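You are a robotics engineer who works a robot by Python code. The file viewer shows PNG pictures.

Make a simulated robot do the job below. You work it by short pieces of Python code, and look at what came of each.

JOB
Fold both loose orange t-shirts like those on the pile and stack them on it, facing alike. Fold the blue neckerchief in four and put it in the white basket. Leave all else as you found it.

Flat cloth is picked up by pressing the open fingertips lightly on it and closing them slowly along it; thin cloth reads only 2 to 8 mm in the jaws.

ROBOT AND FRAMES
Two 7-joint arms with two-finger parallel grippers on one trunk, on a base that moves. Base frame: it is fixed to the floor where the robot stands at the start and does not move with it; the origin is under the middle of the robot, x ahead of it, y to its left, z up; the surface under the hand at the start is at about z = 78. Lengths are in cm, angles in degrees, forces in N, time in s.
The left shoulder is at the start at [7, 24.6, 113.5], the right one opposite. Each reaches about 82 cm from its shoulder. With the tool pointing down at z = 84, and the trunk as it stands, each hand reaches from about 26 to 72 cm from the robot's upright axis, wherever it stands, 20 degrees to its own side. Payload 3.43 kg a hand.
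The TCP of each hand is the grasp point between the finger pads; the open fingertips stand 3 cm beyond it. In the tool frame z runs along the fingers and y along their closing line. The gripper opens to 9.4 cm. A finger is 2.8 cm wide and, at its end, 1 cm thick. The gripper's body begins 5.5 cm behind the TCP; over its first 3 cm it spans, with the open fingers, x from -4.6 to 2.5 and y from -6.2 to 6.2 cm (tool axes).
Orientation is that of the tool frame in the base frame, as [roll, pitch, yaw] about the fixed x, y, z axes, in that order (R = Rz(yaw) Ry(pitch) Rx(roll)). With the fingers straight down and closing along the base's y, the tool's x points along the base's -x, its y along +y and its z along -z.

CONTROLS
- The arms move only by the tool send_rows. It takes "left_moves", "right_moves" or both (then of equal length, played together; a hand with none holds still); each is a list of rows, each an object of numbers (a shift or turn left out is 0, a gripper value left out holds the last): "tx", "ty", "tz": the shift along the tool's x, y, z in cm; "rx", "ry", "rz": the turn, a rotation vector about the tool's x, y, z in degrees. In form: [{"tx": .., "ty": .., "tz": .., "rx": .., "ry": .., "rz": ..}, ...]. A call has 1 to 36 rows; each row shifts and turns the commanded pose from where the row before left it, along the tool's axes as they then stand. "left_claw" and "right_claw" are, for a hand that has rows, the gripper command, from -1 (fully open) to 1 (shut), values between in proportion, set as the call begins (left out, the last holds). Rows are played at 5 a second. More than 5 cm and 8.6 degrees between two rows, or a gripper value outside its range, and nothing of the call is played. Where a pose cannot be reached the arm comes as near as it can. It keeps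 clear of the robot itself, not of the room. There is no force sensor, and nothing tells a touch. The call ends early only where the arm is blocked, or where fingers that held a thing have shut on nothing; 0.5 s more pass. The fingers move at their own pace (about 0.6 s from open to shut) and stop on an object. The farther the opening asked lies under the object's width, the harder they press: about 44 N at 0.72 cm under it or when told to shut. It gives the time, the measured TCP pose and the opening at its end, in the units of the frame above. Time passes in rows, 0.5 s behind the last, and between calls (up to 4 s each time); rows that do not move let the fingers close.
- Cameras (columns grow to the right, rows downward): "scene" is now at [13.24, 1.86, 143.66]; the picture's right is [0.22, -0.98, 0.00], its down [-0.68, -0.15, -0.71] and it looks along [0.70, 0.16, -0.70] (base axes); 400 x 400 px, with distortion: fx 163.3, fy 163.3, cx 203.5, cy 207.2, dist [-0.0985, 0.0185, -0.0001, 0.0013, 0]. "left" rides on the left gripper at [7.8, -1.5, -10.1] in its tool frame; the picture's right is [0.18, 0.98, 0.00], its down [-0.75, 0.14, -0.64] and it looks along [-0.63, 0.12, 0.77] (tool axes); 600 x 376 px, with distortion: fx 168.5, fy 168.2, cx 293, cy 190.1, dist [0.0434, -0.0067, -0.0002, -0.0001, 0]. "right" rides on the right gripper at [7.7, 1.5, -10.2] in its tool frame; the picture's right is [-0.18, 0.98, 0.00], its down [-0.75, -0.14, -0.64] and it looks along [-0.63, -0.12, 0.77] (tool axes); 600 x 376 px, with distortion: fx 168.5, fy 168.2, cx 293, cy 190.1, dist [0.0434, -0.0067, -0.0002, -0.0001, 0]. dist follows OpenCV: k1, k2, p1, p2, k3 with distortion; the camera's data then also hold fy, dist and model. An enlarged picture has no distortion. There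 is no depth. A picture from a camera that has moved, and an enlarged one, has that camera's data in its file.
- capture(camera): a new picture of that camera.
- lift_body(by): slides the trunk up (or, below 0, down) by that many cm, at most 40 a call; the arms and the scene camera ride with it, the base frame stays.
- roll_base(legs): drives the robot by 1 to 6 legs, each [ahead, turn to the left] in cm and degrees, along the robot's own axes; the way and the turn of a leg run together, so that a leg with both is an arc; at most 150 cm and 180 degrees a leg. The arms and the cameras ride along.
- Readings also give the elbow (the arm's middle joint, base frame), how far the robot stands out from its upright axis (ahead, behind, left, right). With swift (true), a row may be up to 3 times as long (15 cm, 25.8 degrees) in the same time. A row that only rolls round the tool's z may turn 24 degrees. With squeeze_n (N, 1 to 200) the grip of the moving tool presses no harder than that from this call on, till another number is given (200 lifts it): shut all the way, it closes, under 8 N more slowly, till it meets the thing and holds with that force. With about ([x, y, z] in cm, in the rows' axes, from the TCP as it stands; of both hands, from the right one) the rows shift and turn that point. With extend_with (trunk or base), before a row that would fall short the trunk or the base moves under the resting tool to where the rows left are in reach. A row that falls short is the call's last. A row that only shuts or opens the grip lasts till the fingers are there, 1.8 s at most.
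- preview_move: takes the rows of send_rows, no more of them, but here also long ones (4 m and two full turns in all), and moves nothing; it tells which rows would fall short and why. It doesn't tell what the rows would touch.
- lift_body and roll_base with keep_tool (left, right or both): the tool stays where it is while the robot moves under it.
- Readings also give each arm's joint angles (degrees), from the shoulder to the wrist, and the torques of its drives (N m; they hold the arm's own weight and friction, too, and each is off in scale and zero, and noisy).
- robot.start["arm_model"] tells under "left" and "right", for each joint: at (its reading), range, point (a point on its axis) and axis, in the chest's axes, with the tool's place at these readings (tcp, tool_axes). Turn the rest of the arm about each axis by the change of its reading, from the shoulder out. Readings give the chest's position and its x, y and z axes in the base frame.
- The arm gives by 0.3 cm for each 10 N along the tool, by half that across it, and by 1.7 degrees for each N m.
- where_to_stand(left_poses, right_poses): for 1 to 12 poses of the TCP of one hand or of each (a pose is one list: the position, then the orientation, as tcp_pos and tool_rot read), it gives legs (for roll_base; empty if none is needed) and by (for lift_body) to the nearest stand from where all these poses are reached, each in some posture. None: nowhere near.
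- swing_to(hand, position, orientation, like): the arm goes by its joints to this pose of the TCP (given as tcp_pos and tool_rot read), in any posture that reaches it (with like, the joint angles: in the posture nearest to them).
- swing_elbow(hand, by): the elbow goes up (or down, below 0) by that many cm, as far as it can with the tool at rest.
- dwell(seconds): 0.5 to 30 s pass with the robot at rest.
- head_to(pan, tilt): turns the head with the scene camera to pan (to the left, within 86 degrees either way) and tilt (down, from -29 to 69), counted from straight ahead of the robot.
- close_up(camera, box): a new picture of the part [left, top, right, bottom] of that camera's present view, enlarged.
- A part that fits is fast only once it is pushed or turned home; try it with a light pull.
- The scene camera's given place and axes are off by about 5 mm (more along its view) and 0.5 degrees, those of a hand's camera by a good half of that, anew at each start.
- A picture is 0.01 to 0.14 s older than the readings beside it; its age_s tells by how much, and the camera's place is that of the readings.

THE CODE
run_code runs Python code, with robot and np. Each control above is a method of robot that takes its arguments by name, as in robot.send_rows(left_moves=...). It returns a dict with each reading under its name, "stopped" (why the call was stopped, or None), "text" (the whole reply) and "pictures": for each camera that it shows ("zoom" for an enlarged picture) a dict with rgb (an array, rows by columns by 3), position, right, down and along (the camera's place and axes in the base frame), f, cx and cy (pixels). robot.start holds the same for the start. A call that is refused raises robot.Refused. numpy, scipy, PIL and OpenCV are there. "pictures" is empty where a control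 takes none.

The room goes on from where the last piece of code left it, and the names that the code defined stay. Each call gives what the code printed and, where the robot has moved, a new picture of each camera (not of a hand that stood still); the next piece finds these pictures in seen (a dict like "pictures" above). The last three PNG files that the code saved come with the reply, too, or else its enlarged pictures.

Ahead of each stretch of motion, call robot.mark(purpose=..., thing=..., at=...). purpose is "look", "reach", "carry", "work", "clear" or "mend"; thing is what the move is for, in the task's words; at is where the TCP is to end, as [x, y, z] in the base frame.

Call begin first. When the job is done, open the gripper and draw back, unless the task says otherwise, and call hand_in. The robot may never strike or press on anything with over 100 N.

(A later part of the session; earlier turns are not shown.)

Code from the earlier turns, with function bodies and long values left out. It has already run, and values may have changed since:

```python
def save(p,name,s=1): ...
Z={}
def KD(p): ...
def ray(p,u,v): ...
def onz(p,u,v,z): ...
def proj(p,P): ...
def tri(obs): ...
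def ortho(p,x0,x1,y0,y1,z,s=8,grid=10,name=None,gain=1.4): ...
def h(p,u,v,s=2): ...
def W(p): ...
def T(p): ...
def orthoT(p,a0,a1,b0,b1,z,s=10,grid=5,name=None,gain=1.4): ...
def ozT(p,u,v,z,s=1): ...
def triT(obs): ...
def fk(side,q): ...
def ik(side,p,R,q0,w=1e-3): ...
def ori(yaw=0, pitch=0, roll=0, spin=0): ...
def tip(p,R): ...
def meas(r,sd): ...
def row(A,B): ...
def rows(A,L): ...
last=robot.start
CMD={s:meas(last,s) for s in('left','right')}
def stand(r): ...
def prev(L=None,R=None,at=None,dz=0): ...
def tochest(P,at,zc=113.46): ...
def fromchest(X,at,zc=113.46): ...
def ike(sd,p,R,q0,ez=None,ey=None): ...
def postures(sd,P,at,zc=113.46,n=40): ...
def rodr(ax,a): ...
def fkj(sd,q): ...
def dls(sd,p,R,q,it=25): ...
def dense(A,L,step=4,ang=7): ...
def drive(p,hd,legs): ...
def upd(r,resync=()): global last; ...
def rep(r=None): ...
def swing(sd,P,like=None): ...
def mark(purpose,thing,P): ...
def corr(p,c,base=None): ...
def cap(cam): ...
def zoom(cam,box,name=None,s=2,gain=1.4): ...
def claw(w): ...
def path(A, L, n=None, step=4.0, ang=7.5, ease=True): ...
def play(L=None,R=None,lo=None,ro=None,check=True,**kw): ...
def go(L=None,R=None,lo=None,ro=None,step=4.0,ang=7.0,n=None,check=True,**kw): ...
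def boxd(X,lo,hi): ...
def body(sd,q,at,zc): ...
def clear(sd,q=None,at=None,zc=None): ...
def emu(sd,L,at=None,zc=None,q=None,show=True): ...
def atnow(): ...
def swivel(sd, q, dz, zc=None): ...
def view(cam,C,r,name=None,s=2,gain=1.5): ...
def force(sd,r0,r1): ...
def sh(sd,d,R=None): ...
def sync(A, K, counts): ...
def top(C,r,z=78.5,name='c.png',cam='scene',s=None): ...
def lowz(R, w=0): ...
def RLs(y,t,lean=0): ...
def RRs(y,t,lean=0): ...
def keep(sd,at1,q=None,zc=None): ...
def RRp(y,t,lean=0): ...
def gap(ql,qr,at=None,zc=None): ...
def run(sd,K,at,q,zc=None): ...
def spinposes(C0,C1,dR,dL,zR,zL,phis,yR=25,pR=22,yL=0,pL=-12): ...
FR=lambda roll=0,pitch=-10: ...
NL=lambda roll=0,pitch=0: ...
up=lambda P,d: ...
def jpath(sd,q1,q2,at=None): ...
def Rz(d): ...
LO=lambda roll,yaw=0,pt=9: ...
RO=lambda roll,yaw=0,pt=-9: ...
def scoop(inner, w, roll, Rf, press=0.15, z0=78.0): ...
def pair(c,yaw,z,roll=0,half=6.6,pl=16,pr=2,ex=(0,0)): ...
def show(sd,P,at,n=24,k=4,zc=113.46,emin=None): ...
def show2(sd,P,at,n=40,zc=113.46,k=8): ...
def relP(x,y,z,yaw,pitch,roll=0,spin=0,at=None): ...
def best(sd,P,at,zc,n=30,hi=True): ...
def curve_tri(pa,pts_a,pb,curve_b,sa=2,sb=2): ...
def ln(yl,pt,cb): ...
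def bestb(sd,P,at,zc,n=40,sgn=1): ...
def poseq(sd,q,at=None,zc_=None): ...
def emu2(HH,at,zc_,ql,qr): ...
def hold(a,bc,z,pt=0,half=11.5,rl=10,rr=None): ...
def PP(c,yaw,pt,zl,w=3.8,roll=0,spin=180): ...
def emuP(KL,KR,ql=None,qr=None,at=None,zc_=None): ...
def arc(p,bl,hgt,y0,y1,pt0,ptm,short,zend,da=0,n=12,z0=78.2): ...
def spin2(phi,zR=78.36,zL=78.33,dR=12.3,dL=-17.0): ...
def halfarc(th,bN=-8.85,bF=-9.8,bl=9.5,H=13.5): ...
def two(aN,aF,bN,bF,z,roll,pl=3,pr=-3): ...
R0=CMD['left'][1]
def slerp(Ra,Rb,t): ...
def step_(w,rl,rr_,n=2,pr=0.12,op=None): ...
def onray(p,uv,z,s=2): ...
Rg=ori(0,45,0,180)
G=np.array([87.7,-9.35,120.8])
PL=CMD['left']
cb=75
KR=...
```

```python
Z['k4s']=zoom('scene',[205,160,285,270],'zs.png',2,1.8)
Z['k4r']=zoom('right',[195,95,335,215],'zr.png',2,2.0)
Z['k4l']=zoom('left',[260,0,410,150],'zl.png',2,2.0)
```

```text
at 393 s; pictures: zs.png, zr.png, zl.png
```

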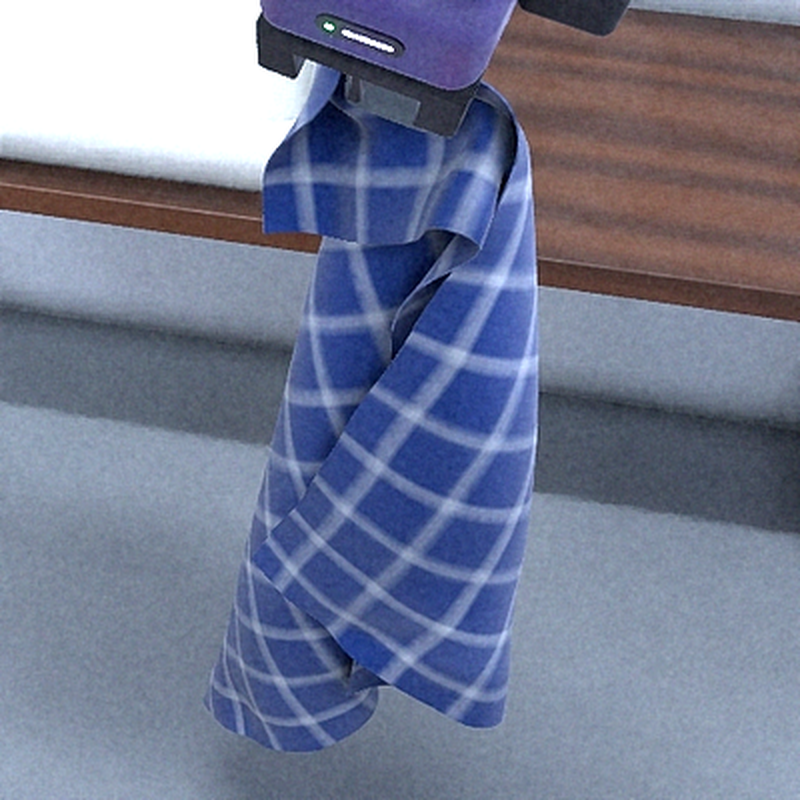

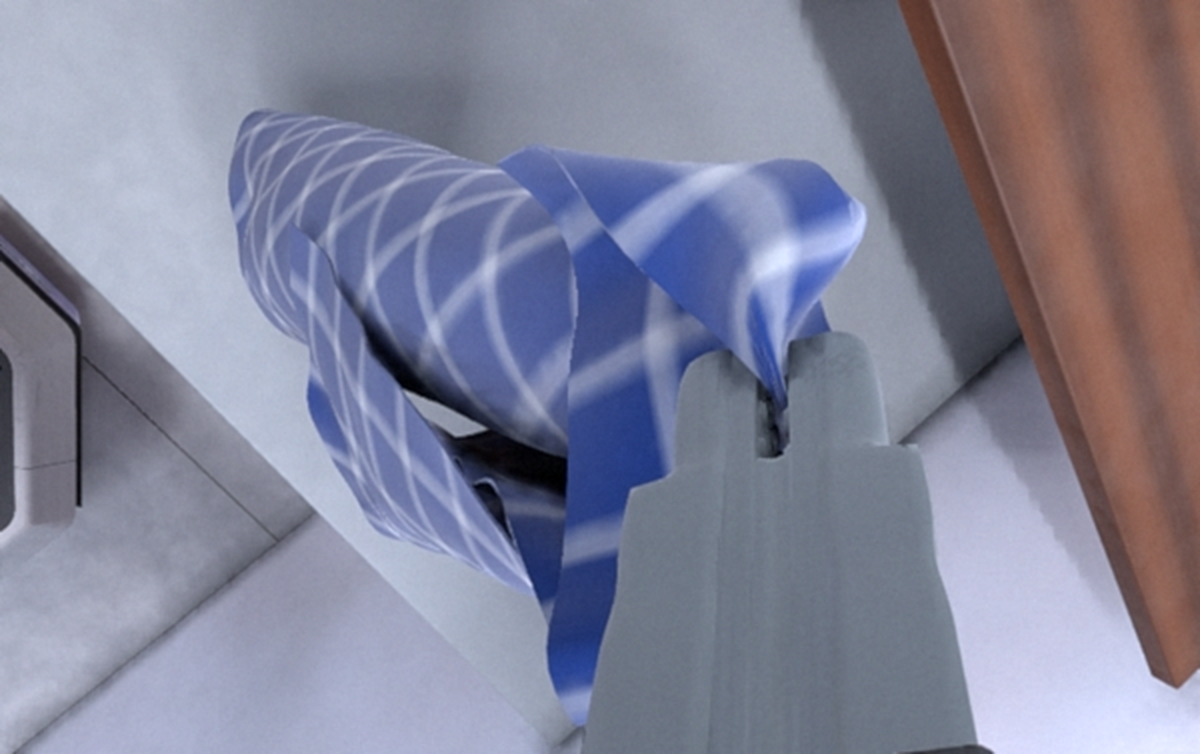

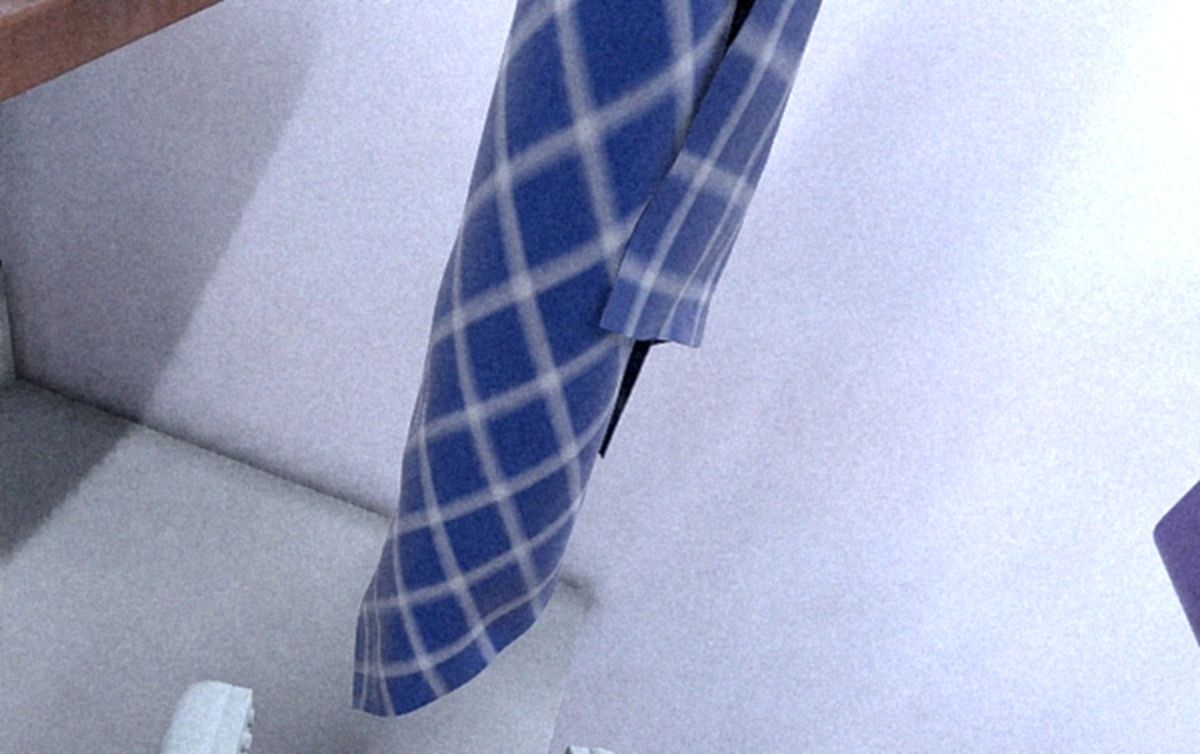

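```python
s_,r_,l_=Z['k4s'],Z['k4r'],Z['k4l']
def tt(n,*o):
    X,e=triT([h(p,u,v) for p,u,v in o]); print(n,np.round(X,1),np.round(e,2)); return X
tt('B',(s_,264,232),(r_,500,163))
tt('A',(s_,252,560),(l_,600,324),(r_,295,225))
tt('A sl',(s_,252,560),(l_,600,324))
tt('A x1',(s_,304,551),(l_,647,283))
tt('A e1',(s_,270,535),(l_,619,268))
tt('A e2',(s_,314,478),(l_,678,160))
tt('A b1',(s_,275,587),(l_,628,334))
tt('B e1',(s_,305,236),(r_,570,243))
tt('B e2',(s_,361,247),(r_,568,395))
tt('B top',(s_,262,175),(r_,553,155))
tt('low',(s_,204,700),(l_,352,705),(r_,250,112))
```

```text
B [ 58.5  12.5 131.1] [0.05 0.05]
A [ 55.8  11.2 115.2] [0.15 0.11 0.19]
A sl [ 55.7  11.1 115.3] [0.07 0.07]
A x1 [ 55.1   9.2 116.6] [0.47 0.47]
A e1 [ 55.9  10.6 116.8] [0.08 0.08]
A e2 [ 55.8   9.4 120. ] [0.78 0.78]
A b1 [ 54.7  10.  115. ] [0.01 0.01]
B e1 [ 58.7  10.9 131.1] [0.21 0.21]
B e2 [ 56.8   9.2 132.4] [0.11 0.11]
B top [ 58.7  12.8 133.5] [0.15 0.15]
low [59.5 12.5 96.6] [0.6  1.45 0.89]
at 393 s; pictures: none, as the robot has not moved
```

```python
A=np.array([55.8,11.2,115.2])
Z['k5s']=view('scene',A+[1,-1,1],6,'zs.png',2,2.0)
Z['k5l']=view('left',A+[1,-1,1],6,'zl.png',2,2.2)
Z['k5r']=view('right',A+[1,-1,1],6,'zr.png',2,2.2)
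for k in 'slr':
    p=Z['k5'+k]; print(k,np.round(T(p['position']),1),np.round(proj(p,[W(A),W(A+[1,0,0]),W(A+[0,1,0]),W(A+[0,0,1])])*2).tolist())
```

```text
s [ 25.8  11.7 157.1] [[353.0, 437.0], [360.0, 389.0], [294.0, 426.0], [359.0, 402.0]]
l [ 56.1  47.1 127.4] [[696.0, 497.0], [614.0, 465.0], [684.0, 531.0], [733.0, 396.0]]
r [ 54.1  16.5 150.4] [[586.0, 394.0], [620.0, 368.0], [555.0, 356.0], [593.0, 398.0]]
at 393 s; pictures: zs.png, zl.png, zr.png
```

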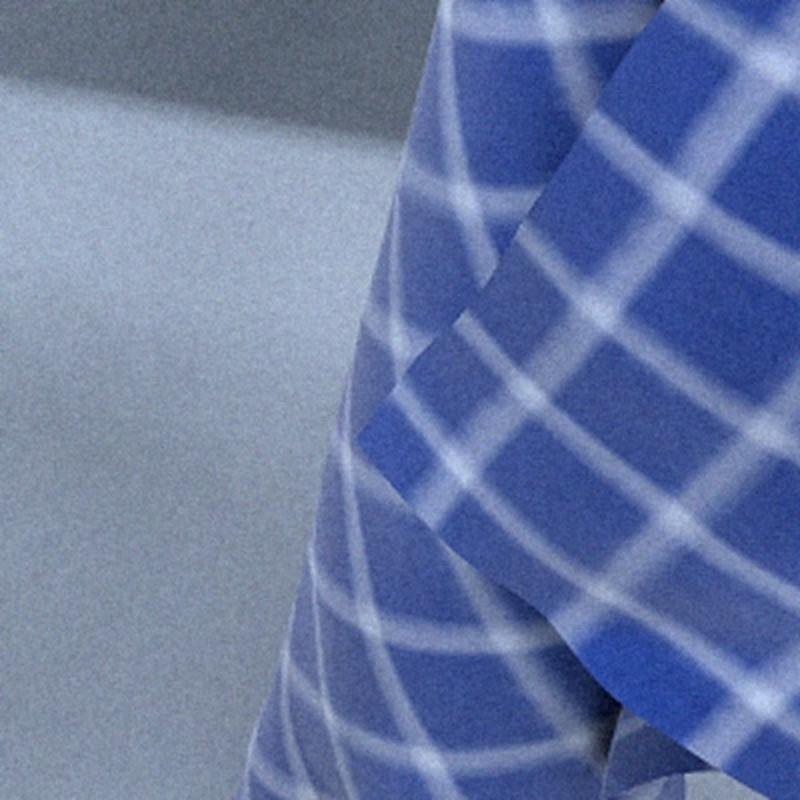

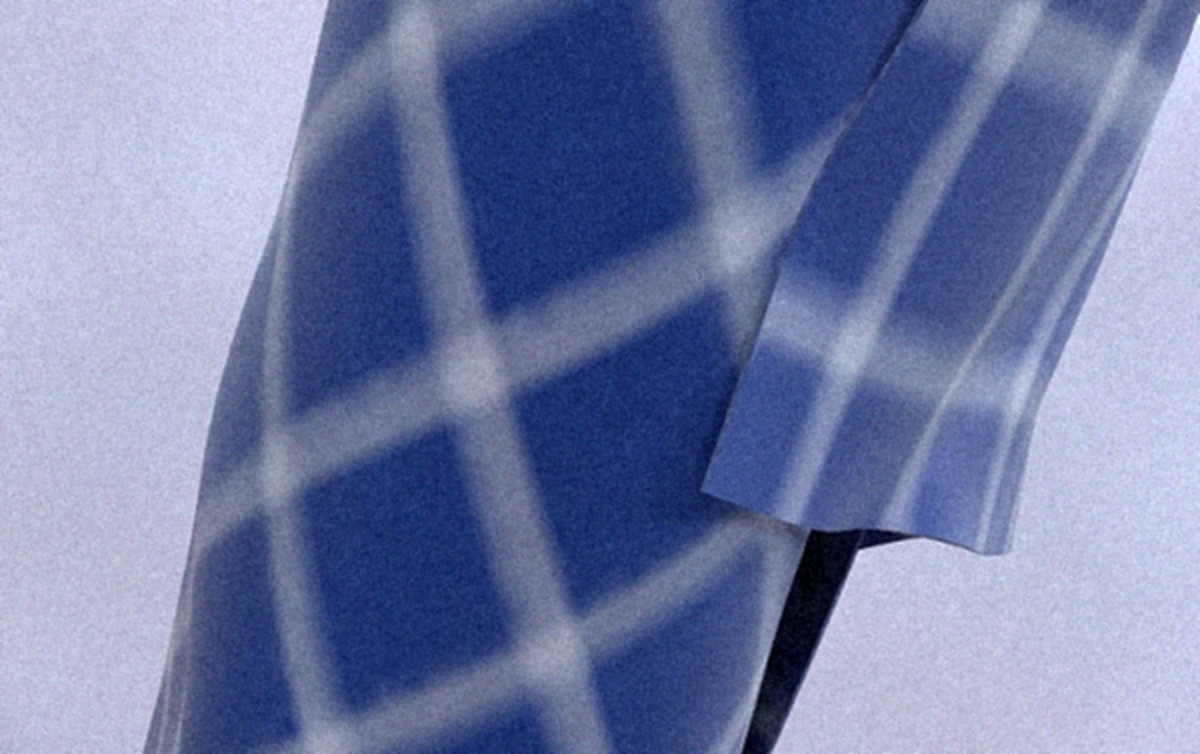

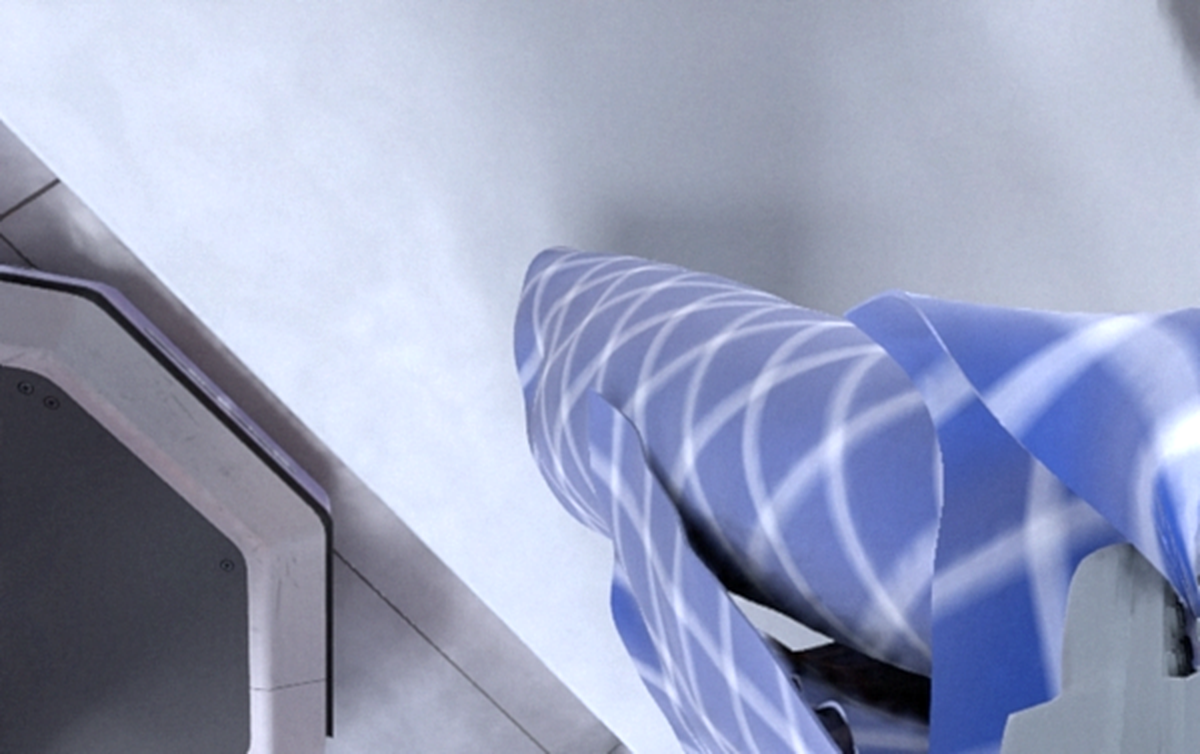

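```python
s_,r_,l_=Z['k5s'],Z['k5r'],Z['k5l']
tt('A',(s_,355,440),(l_,700,491),(r_,590,390))
tt('A x',(s_,458,467),(l_,848,360))
tt('A e1',(s_,400,385),(l_,765,310))
tt('A x2',(s_,532,395),(l_,1000,45))
Ls=[(738,237),(470,378),(548,662),(770,520),(410,40),(278,468)]
Ss=[(400,355),(345,440),(368,628),(497,635),(467,198),(312,570),(430,760),(318,705),(395,260)]
for a_ in Ls:
    for b_ in Ss:
        X,e=triT([h(l_,*a_),h(s_,*b_)])
        if e[0]<0.3: print(a_,b_,np.round(X,1),np.round(e,2))
B=np.array([58.5,12.5,131.1])
Z['k6s']=view('scene',B+[0,-2,1],5,'zs.png',2,2.0)
Z['k6r']=view('right',B+[0,-2,1],4,'zr.png',2,2.2)
```

```text
A [ 55.8  11.2 115.2] [0.07 0.06 0.11]
A x [ 54.7   9.5 116.4] [0.02 0.02]
A e1 [ 55.8  10.6 116.8] [0.01 0.01]
A x2 [ 54.4   8.6 119.1] [0.01 0.01]
(738, 237) (400, 355) [ 56.2  10.7 117.3] [0.13 0.13]
(548, 662) (345, 440) [ 56.9  11.4 113.3] [0.15 0.15]
(770, 520) (345, 440) [ 55.2  11.4 115.5] [0.29 0.29]
(278, 468) (395, 260) [ 60.6  10.9 114. ] [0.08 0.08]
at 393 s; pictures: zs.png, zr.png
```

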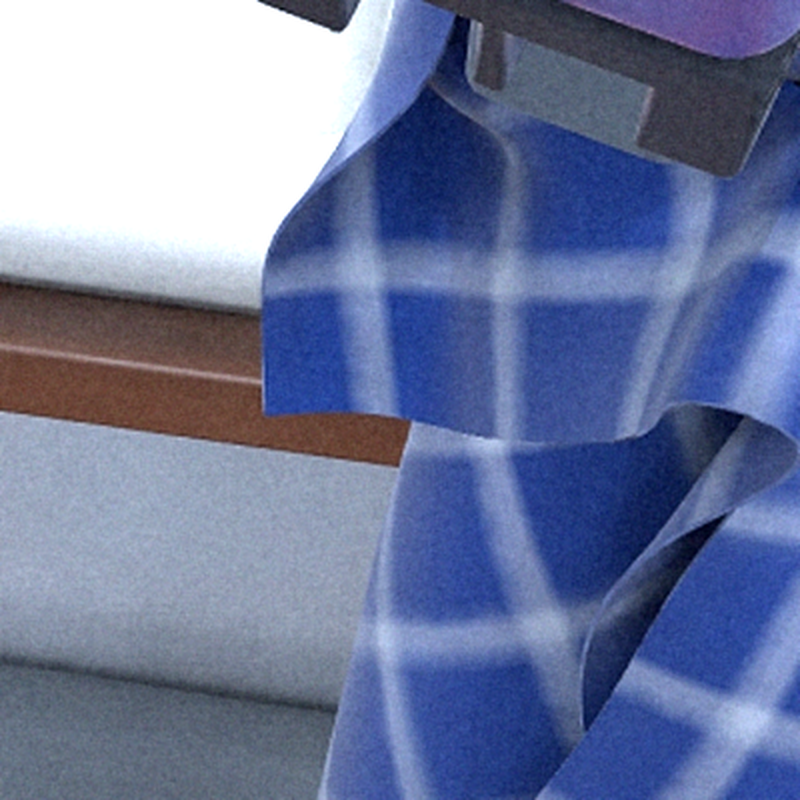

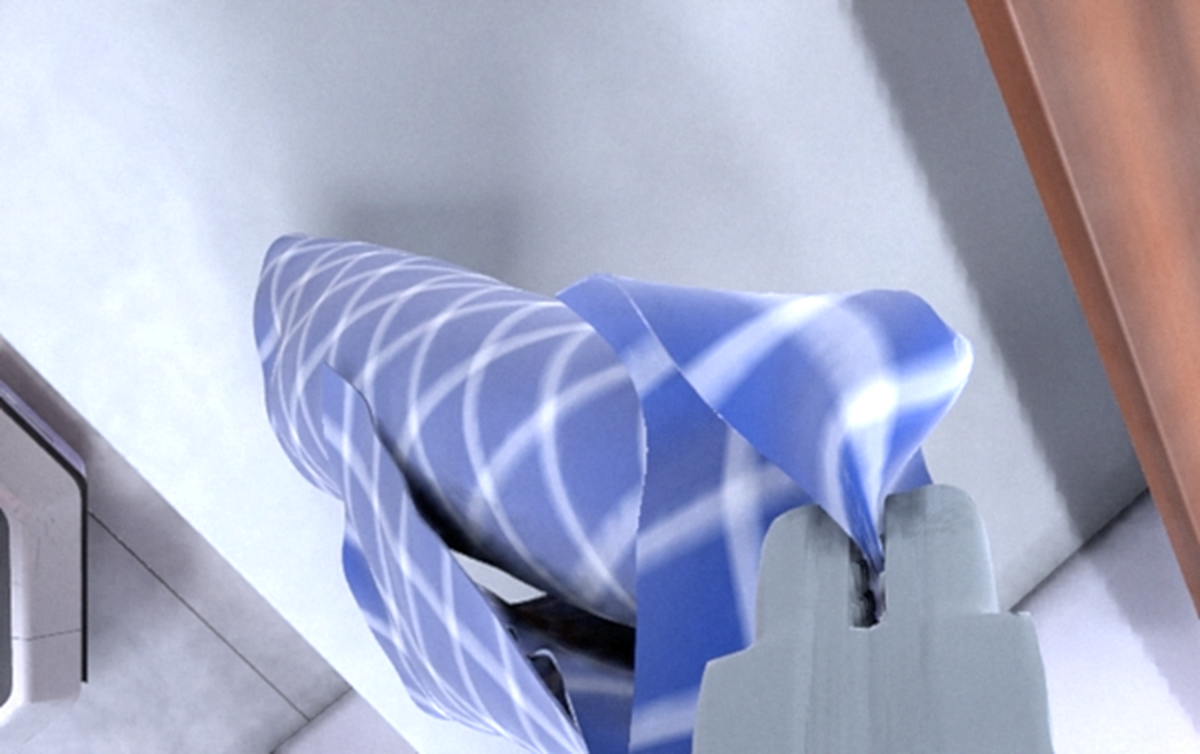

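```python
s_,r_=Z['k6s'],Z['k6r']
tt('B',(s_,265,413),(r_,557,295))
tt('v1',(s_,265,280),(r_,600,276))
tt('v1b',(s_,265,280),(r_,618,284))
tt('l1',(s_,380,416),(r_,633,372))
tt('l2',(s_,508,440),(r_,640,545))
tt('l3',(s_,630,437),(r_,632,712))
tt('e2',(s_,345,150),(r_,705,397))
tt('x',(s_,362,272),(r_,675,360))
tt('x2',(s_,505,280),(r_,750,490))
PR=CMD['right']
for yw,pt in((-90,80),(-80,80),(-100,80)):
    Rl=ori(yw,pt,0,180); GB=np.array([58.7,10.5,132.3])
    KL=[tip([58,28,124],ori((yw-70)/2,75,0,180)),tip(GB-7*Rl[:,2],Rl),tip(GB,Rl)]
    emuP(KL,[PR]*3); print()
```

```text
B [ 58.5  12.6 131.1] [0.04 0.04]
v1 [ 58.6  12.8 133.3] [0. 0.]
v1b [ 58.7  12.7 133.3] [0.12 0.12]
l1 [ 58.8  10.9 131.1] [0.02 0.02]
l2 [ 57.    9.2 132.4] [0.05 0.05]
l3 [ 55.2   7.9 134.2] [0. 0.]
e2 [ 58.1  11.8 136. ] [0.21 0.21]
x [ 58.8  11.5 133.6] [0.06 0.06]
x2 [ 58.5   9.5 134. ] [0.13 0.13]
[ 58.  28. 124.] [ 78.  82. 107. 112. 144.  72. -95.] | [ 58.   9. 138.] [156.  18.  72.  95.  88. 101. -34.] gap 22.0 shelf 14.7 36.3 wall 9.5 [0.0, 0.0]
[ 60.  17. 133.] [ 87.  59. 110. 102. 144.  70. -84.] | [ 58.   9. 138.] [156.  18.  72.  95.  88. 101. -34.] gap 11.3 shelf 17.2 36.3 wall 9.5 [0.0, 0.0]
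[ 59.  10. 132.] [ 87.  52. 108. 105. 143.  58. -78.] | [ 58.   9. 138.] [156.  18.  72.  95.  88. 101. -34.] gap 7.1 shelf 17.2 36.3 wall 9.5 [0.0, 0.0]

[ 58.  28. 124.] [ 78.  85. 107. 116. 146.  65. -91.] | [ 58.   9. 138.] [156.  18.  72.  95.  88. 101. -34.] gap 21.8 shelf 15.6 36.3 wall 9.5 [0.0, 0.0]
[ 58.  17. 133.] [ 87.  67. 110. 114. 145.  55. -73.] | [ 58.   9. 138.] [156.  18.  72.  95.  88. 101. -34.] gap 10.0 shelf 19.3 36.3 wall 9.5 [0.0, 0.0]
[ 59.  10. 132.] [ 89.  57. 107. 114. 142.  43. -65.] | [ 58.   9. 138.] [156.  18.  72.  95.  88. 101. -34.] gap 5.9 shelf 18.5 36.3 wall 9.5 [0.0, 0.0]

[ 58.  28. 124.] [ 79.  78. 107. 107. 141.  79. -99.] | [ 58.   9. 138.] [156.  18.  72.  95.  88. 101. -34.] gap 22.2 shelf 13.8 36.3 wall 9.5 [0.0, 0.0]
[ 61.  17. 133.] [ 88.  50. 109.  89. 140.  87. -94.] | [ 58.   9. 138.] [156.  18.  72.  95.  88. 101. -34.] gap 12.7 shelf 15.5 36.3 wall 9.5 [0.0, 0.0]
[ 59.  10. 132.] [ 87.  46. 108.  95. 142.  74. -87.] | [ 58.   9. 138.] [156.  18.  72.  95.  88. 101. -34.] gap 8.3 shelf 16.0 36.3 wall 9.5 [0.0, 0.0]
at 393 s; pictures: none, as the robot has not moved
```

```python
Rl=ori(-92,80,0,180); GB=np.array([58.7,10.4,132.3])
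KL=[tip([58,27,125.5],ori(-82,75,0,180)),tip(GB-6.5*Rl[:,2],Rl)]
mark('reach','blue neckerchief',tip(GB,Rl))
play(sync(CMD['left'],KL,[4,5]),None,lo=3.4)
rep()
Z['k7l']=view('left',B+[0,-1,1.5],5,'zl.png',2,2.0)
Z['k7s']=view('scene',B+[0,1,1],6,'zs.png',2,2.0)
Z['k7r']=view('right',B+[0,1,1],5,'zr.png',2,2.0)
for k in 'lsr':
    p=Z['k7'+k]; print(k,np.round(proj(p,[W([58.5,12.6,131.1]),W([58.6,12.8,133.3]),W([58.8,10.9,131.1]),W(GB)])*2).tolist())
```

```text
l tip [ 59.73  16.78 133.15] d [-0.09  0.03  0.07] ang 0.1 op 3.55 q [ 87.  58. 109. 100. 143.  73. -86.] elb [ 38.  58. 126.] tq [15.87, 1.32, 7.29, 1.43]
r tip [ 57.94   8.97 138.1 ] d [-0.05 -0.03  0.11] ang 0.2 op 0.23 q [156.  17.  72.  94.  88. 101. -35.] elb [ 32. -20. 151.] tq [9.79, 3.64, 3.59, -7.63]
t 395.2 stand (array([13.03, 10.35]), np.float64(0.10000000000000053)) zc 125.91 out [56.0, 27.0, 55.0, 37.0] stopped None
l [[542.0, 544.0], [586.0, 350.0], [488.0, 444.0], [513.0, 312.0]]
s [[484.0, 425.0], [486.0, 316.0], [585.0, 428.0], [624.0, 380.0]]
r [[697.0, 463.0], [727.0, 457.0], [751.0, 522.0], [779.0, 549.0]]
at 396 s; pictures: scene, left, zl.png, zs.png, zr.png
```

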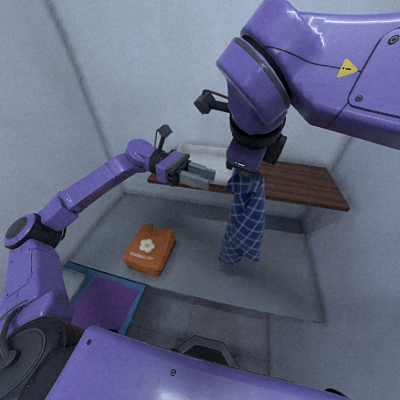

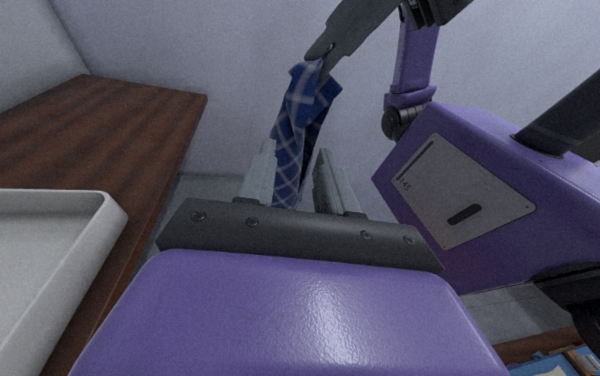

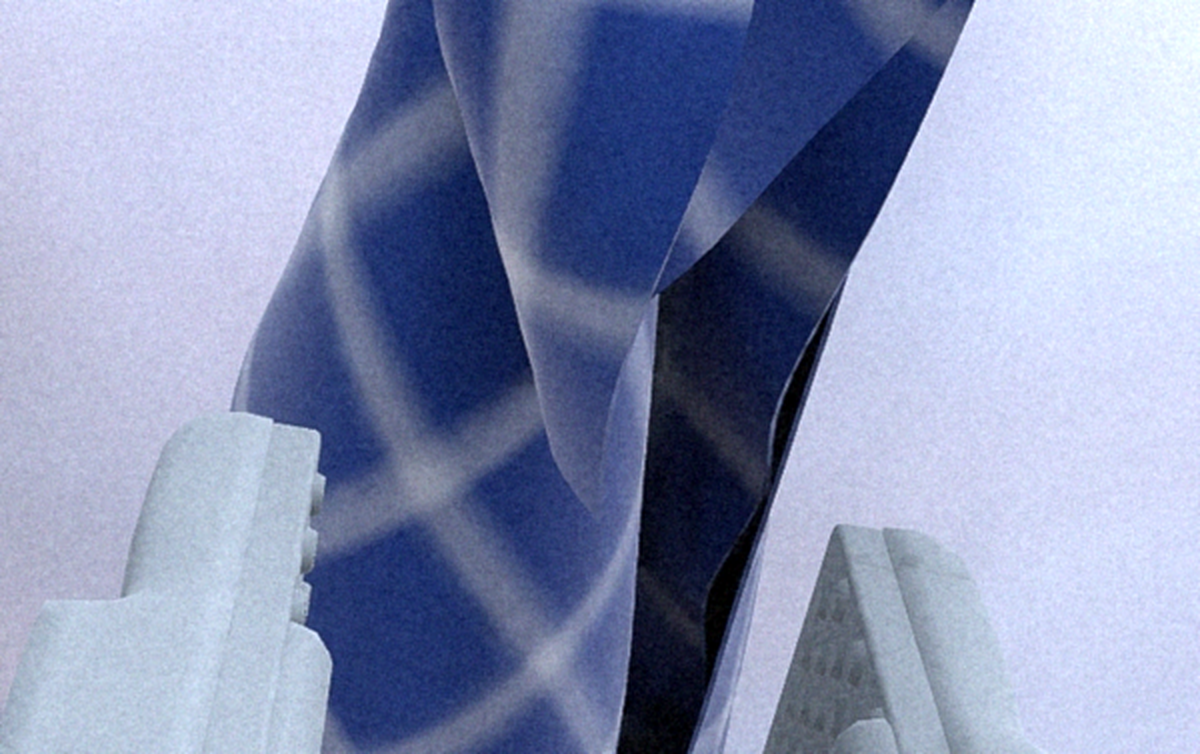

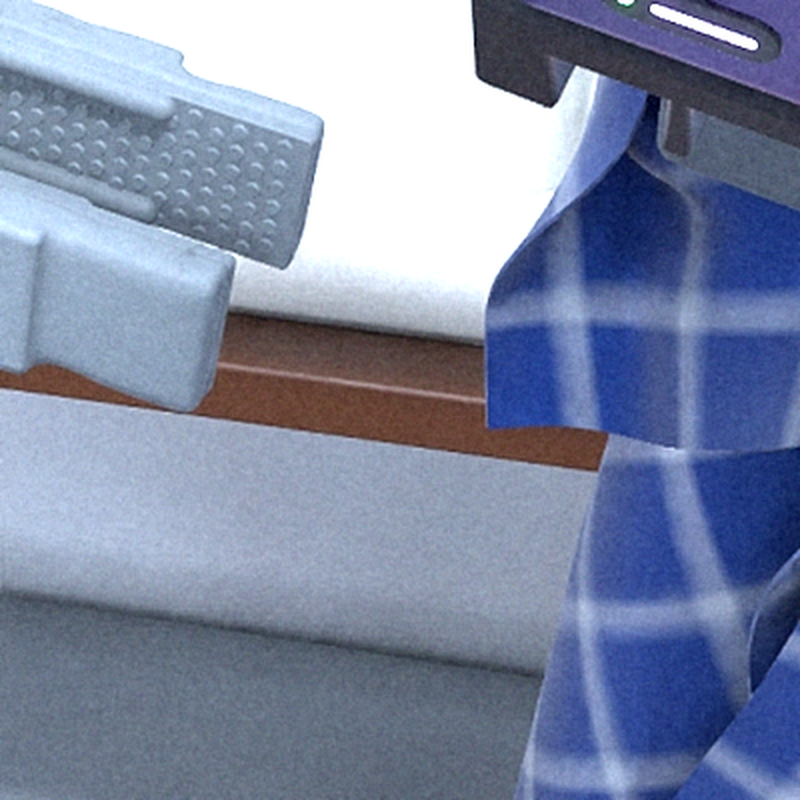

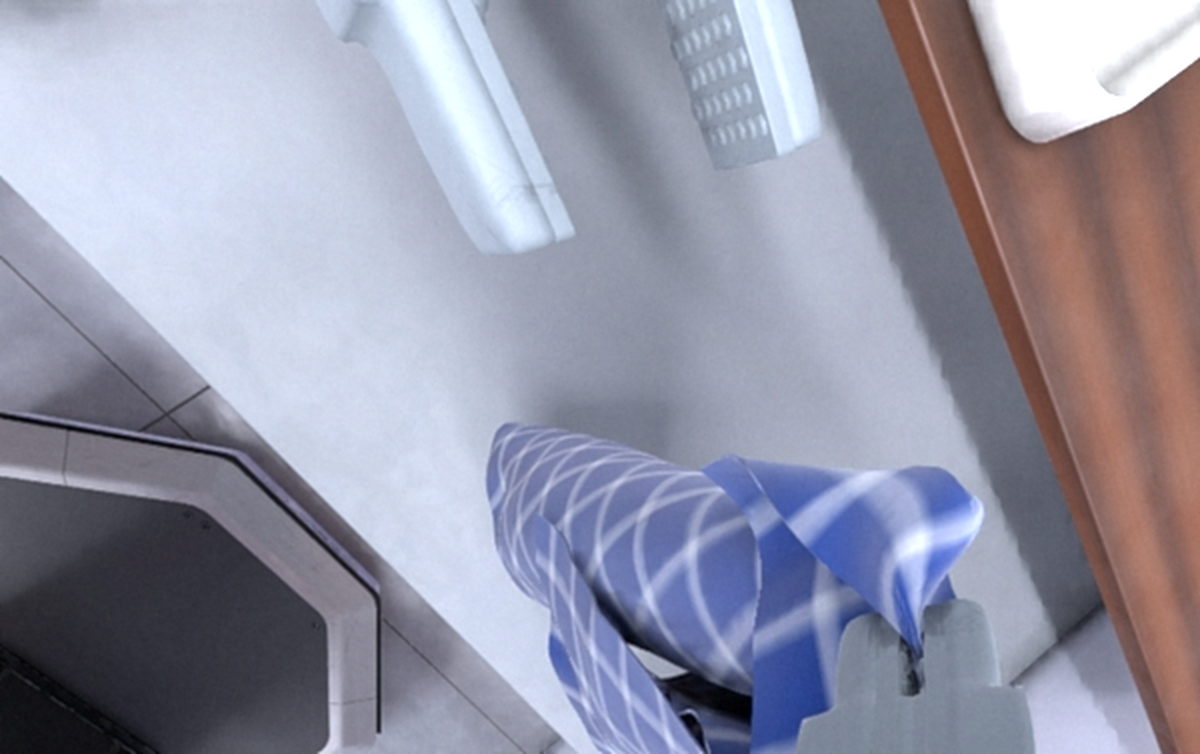

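```python
print(np.round(R0,3)); print(np.round(ori(0,0,0,0),3)); print(np.round(Rl,3)); print(np.round(CMD['left'][1],3)); print(np.round(meas(last,'left')[1],3))
```

```text
[[-1.    0.01  0.05]
 [ 0.    0.99 -0.14]
 [-0.05 -0.14 -0.99]]
[[-1.    0.01  0.05]
 [ 0.    0.99 -0.14]
 [-0.05 -0.14 -0.99]]
[[-0.   -0.98 -0.17]
 [-0.12  0.17 -0.98]
 [ 0.99  0.02 -0.12]]
[[-0.   -0.98 -0.17]
 [-0.12  0.17 -0.98]
 [ 0.99  0.02 -0.12]]
[[-0.   -0.98 -0.17]
 [-0.12  0.17 -0.98]
 [ 0.99  0.02 -0.12]]
at 396 s; pictures: none, as the robot has not moved
```

```python
R0=np.diag([-1.,1,-1])
l_,s_,r_=Z['k7l'],Z['k7s'],Z['k7r']
tt('B',(l_,596,508),(s_,487,428),(r_,703,468))
tt('v1',(l_,640,322),(s_,487,312),(r_,740,457))
tt('x',(l_,515,272),(s_,570,305))
# left fingertips as the other cameras see them
for sgn in (1,-1):
    P=meas(last,'left'); X=P[0]+3*P[1][:,2]+sgn*1.78*P[1][:,1]
    print(np.round(X,1),np.round(proj(r_,[W(X)])*2),np.round(proj(s_,[W(X)])*2),np.round(proj(l_,[W(X)])*2))
print(np.round(CMD['right'][1],2))
```

```text
B [ 58.2  12.6 131.5] [0.17 0.15 0.25]
v1 [ 58.4  12.8 133.7] [0.22 0.11 0.29]
x [ 59.1  11.5 133.3] [0.05 0.05]
[ 58.   17.1 133.2] [[545. 244.]] [[225. 311.]] [[757. 670.]]
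[ 61.5  16.5 133.1] [[728. 174.]] [[296. 202.]] [[292. 594.]]
[[ 0.26  0.79  0.56]
 [ 0.96 -0.29 -0.04]
 [ 0.12  0.54 -0.83]]
at 396 s; pictures: none, as the robot has not moved
```

```python
GB=np.array([58.6,10.5,132.55])
go([tip(GB,Rl)],None,n=5)
go([tip(GB,Rl)],None,lo=0,n=1,squeeze_n=30)
rep()
Z['k8l']=view('left',B+[0,-1,3],6,'zl.png',2,2.0)
Z['k8s']=view('scene',B+[0,0,1],7,'zs.png',2,2.0)
Z['k8r']=view('right',B+[0,-1,3],5,'zr.png',2,2.0)
```

```text
l tip [ 58.55  10.53 132.62] d [-0.06  0.03  0.07] ang 0.2 op 0.17 q [ 87.  52. 108. 104. 143.  62. -79.] elb [ 40.  56. 126.] tq [16.25, 0.84, 7.67, 0.39]
r tip [ 57.95   8.96 138.09] d [-0.04 -0.04  0.1 ] ang 0.2 op 0.23 q [156.  17.  72.  94.  88. 101. -35.] elb [ 32. -20. 151.] tq [9.8, 3.54, 3.53, -7.52]
t 399.1 stand (array([13.03, 10.35]), np.float64(0.10000000000000053)) zc 125.91 out [55.0, 27.0, 53.0, 37.0] stopped None
at 400 s; pictures: scene, left, zl.png, zs.png, zr.png
```

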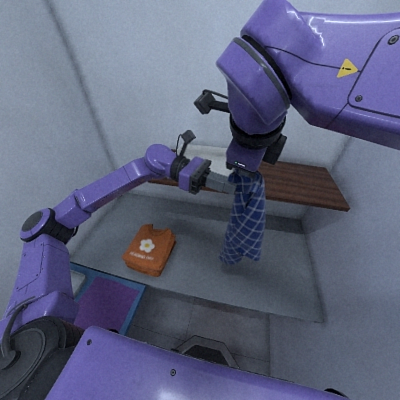

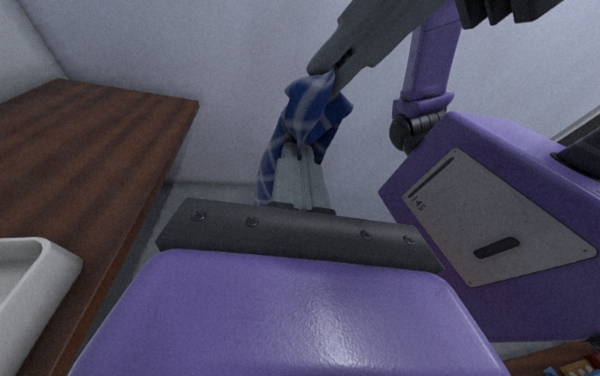

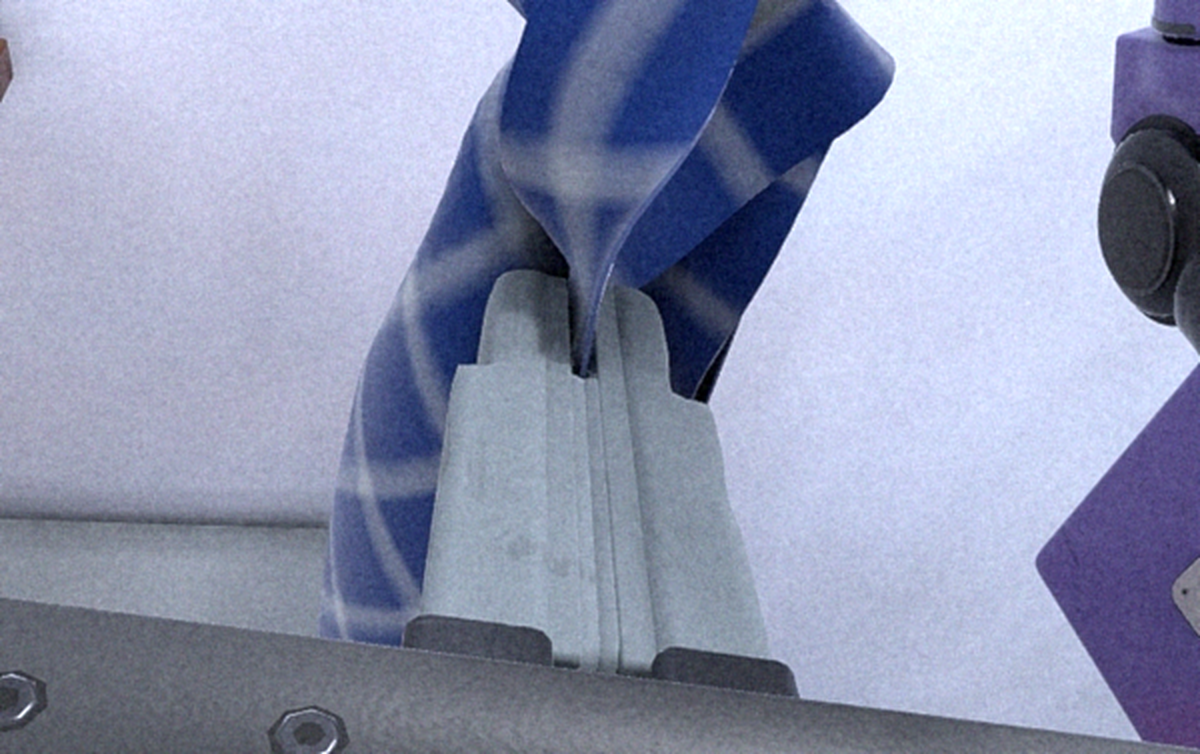

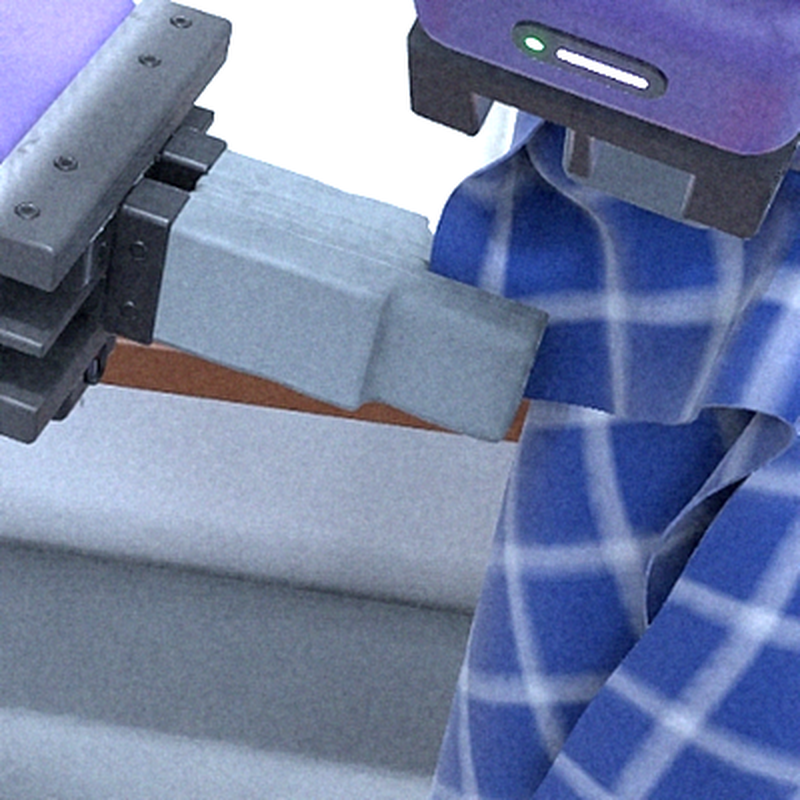

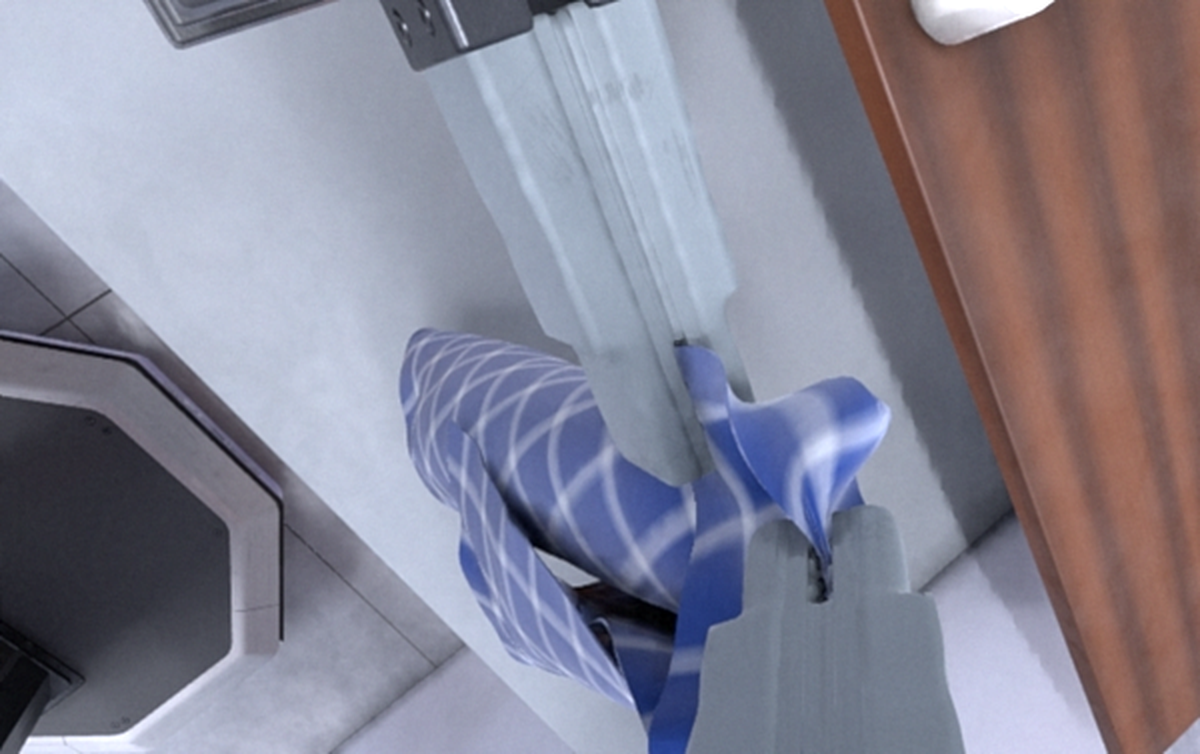

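```python
PR=CMD['right']
KL=[tip([58.7,13,134.5],ori(-96,78,0,180)),tip([58.7,14.3,137.8],ori(-93,73,0,180)),tip([58.5,18,138],ori(-90,62,0,180)),tip([58,23,137],ori(-80,40,0,190)),tip([58,29.5,136],ln(-20,22,-90))]
KR=[PR,PR,tip([58,4,137],ln(5,32,85)),tip([58,1,136],ln(0,28,90)),tip([58,-1.5,135],ln(0,25,90))]
emuP(KL,KR)
```

```text
[ 59.  13. 134.] [ 94.  55. 107. 105. 139.  63. -73.] | [ 58.   9. 138.] [156.  18.  72.  95.  88. 101. -34.] gap 5.7 shelf 20.0 36.3 wall 9.5 [0.0, 0.0]
[ 59.  14. 138.] [102.  55. 106. 102. 134.  67. -66.] | [ 58.   9. 138.] [156.  18.  72.  95.  88. 101. -34.] gap 4.4 shelf 23.8 36.3 wall 9.5 [0.0, 0.0]
[ 58.  18. 138.] [110.  57. 102. 100. 124.  80. -63.] | [ 58.   4. 137.] [155.  31.  72. 104.  89.  98. -47.] gap 10.9 shelf 26.2 35.2 wall 3.3 [0.0, 0.0]
[ 58.  23. 137.] [124.  56.  95.  99. 104. 100. -67.] | [ 58.   1. 136.] [156.  33.  69. 104.  89. 102. -58.] gap 11.9 shelf 29.8 34.1 wall 2.2 [0.0, 0.0]
[ 58.  30. 136.] [141.  53.  83. 104.  76. 119. -76.] | [ 58.  -2. 135.] [156.  37.  67. 105.  89. 103. -62.] gap 11.4 shelf 33.2 33.0 wall 0.6 [0.0, 0.0]
at 400 s; pictures: none, as the robot has not moved
```

```python
mark('work','blue neckerchief',tip([58,38,137],ln(-20,22,-90)))
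play(sync(CMD['left'],KL[:2],[3,3]),None)
rep()
go(None,[tip([57.9,7.0,137.7],ln(5,32,82))],n=4,squeeze_n=2,ro=0)
rep()
C=[58.5,10,137]
Z['k9l']=view('left',C,7,'zl.png',2,2.0)
Z['k9s']=view('scene',np.array(C)-[0,0,5],11,'zs.png',2,2.0)
Z['k9r']=view('right',C,6,'zr.png',2,2.0)
```

```text
l tip [ 58.54  14.   137.66] d [-0.16 -0.31 -0.11] ang 0.6 op 0.17 q [102.  55. 106. 103. 133.  68. -65.] elb [ 38.  57. 131.] tq [18.41, 2.71, 9.39, -4.26]
r tip [ 57.97   9.08 138.32] d [-0.04  0.05  0.32] ang 0.6 op 0.23 q [156.  18.  73.  94.  88. 101. -34.] elb [ 32. -21. 151.] tq [8.33, 4.25, 1.49, -5.76]
t 401.4 stand (array([13.03, 10.35]), np.float64(0.10000000000000053)) zc 125.91 out [52.0, 27.0, 54.0, 37.0] stopped None
l tip [ 58.6   14.12 137.81] d [-0.1  -0.19  0.03] ang 0.4 op 0.17 q [102.  56. 106. 103. 133.  68. -65.] elb [ 38.  57. 130.] tq [16.39, 1.96, 7.52, -3.38]
r tip [ 57.86   7.07 137.88] d [-0.05  0.04  0.18] ang 0.5 op 0.25 q [154.  25.  74.  99.  90.  98. -43.] elb [ 33. -24. 150.] tq [9.83, 3.43, 2.86, -6.64]
t 403.1 stand (array([13.03, 10.35]), np.float64(0.10000000000000053)) zc 125.91 out [52.0, 27.0, 54.0, 41.0] stopped None
at 406 s; pictures: scene, right, left, zl.png, zs.png, zr.png
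```

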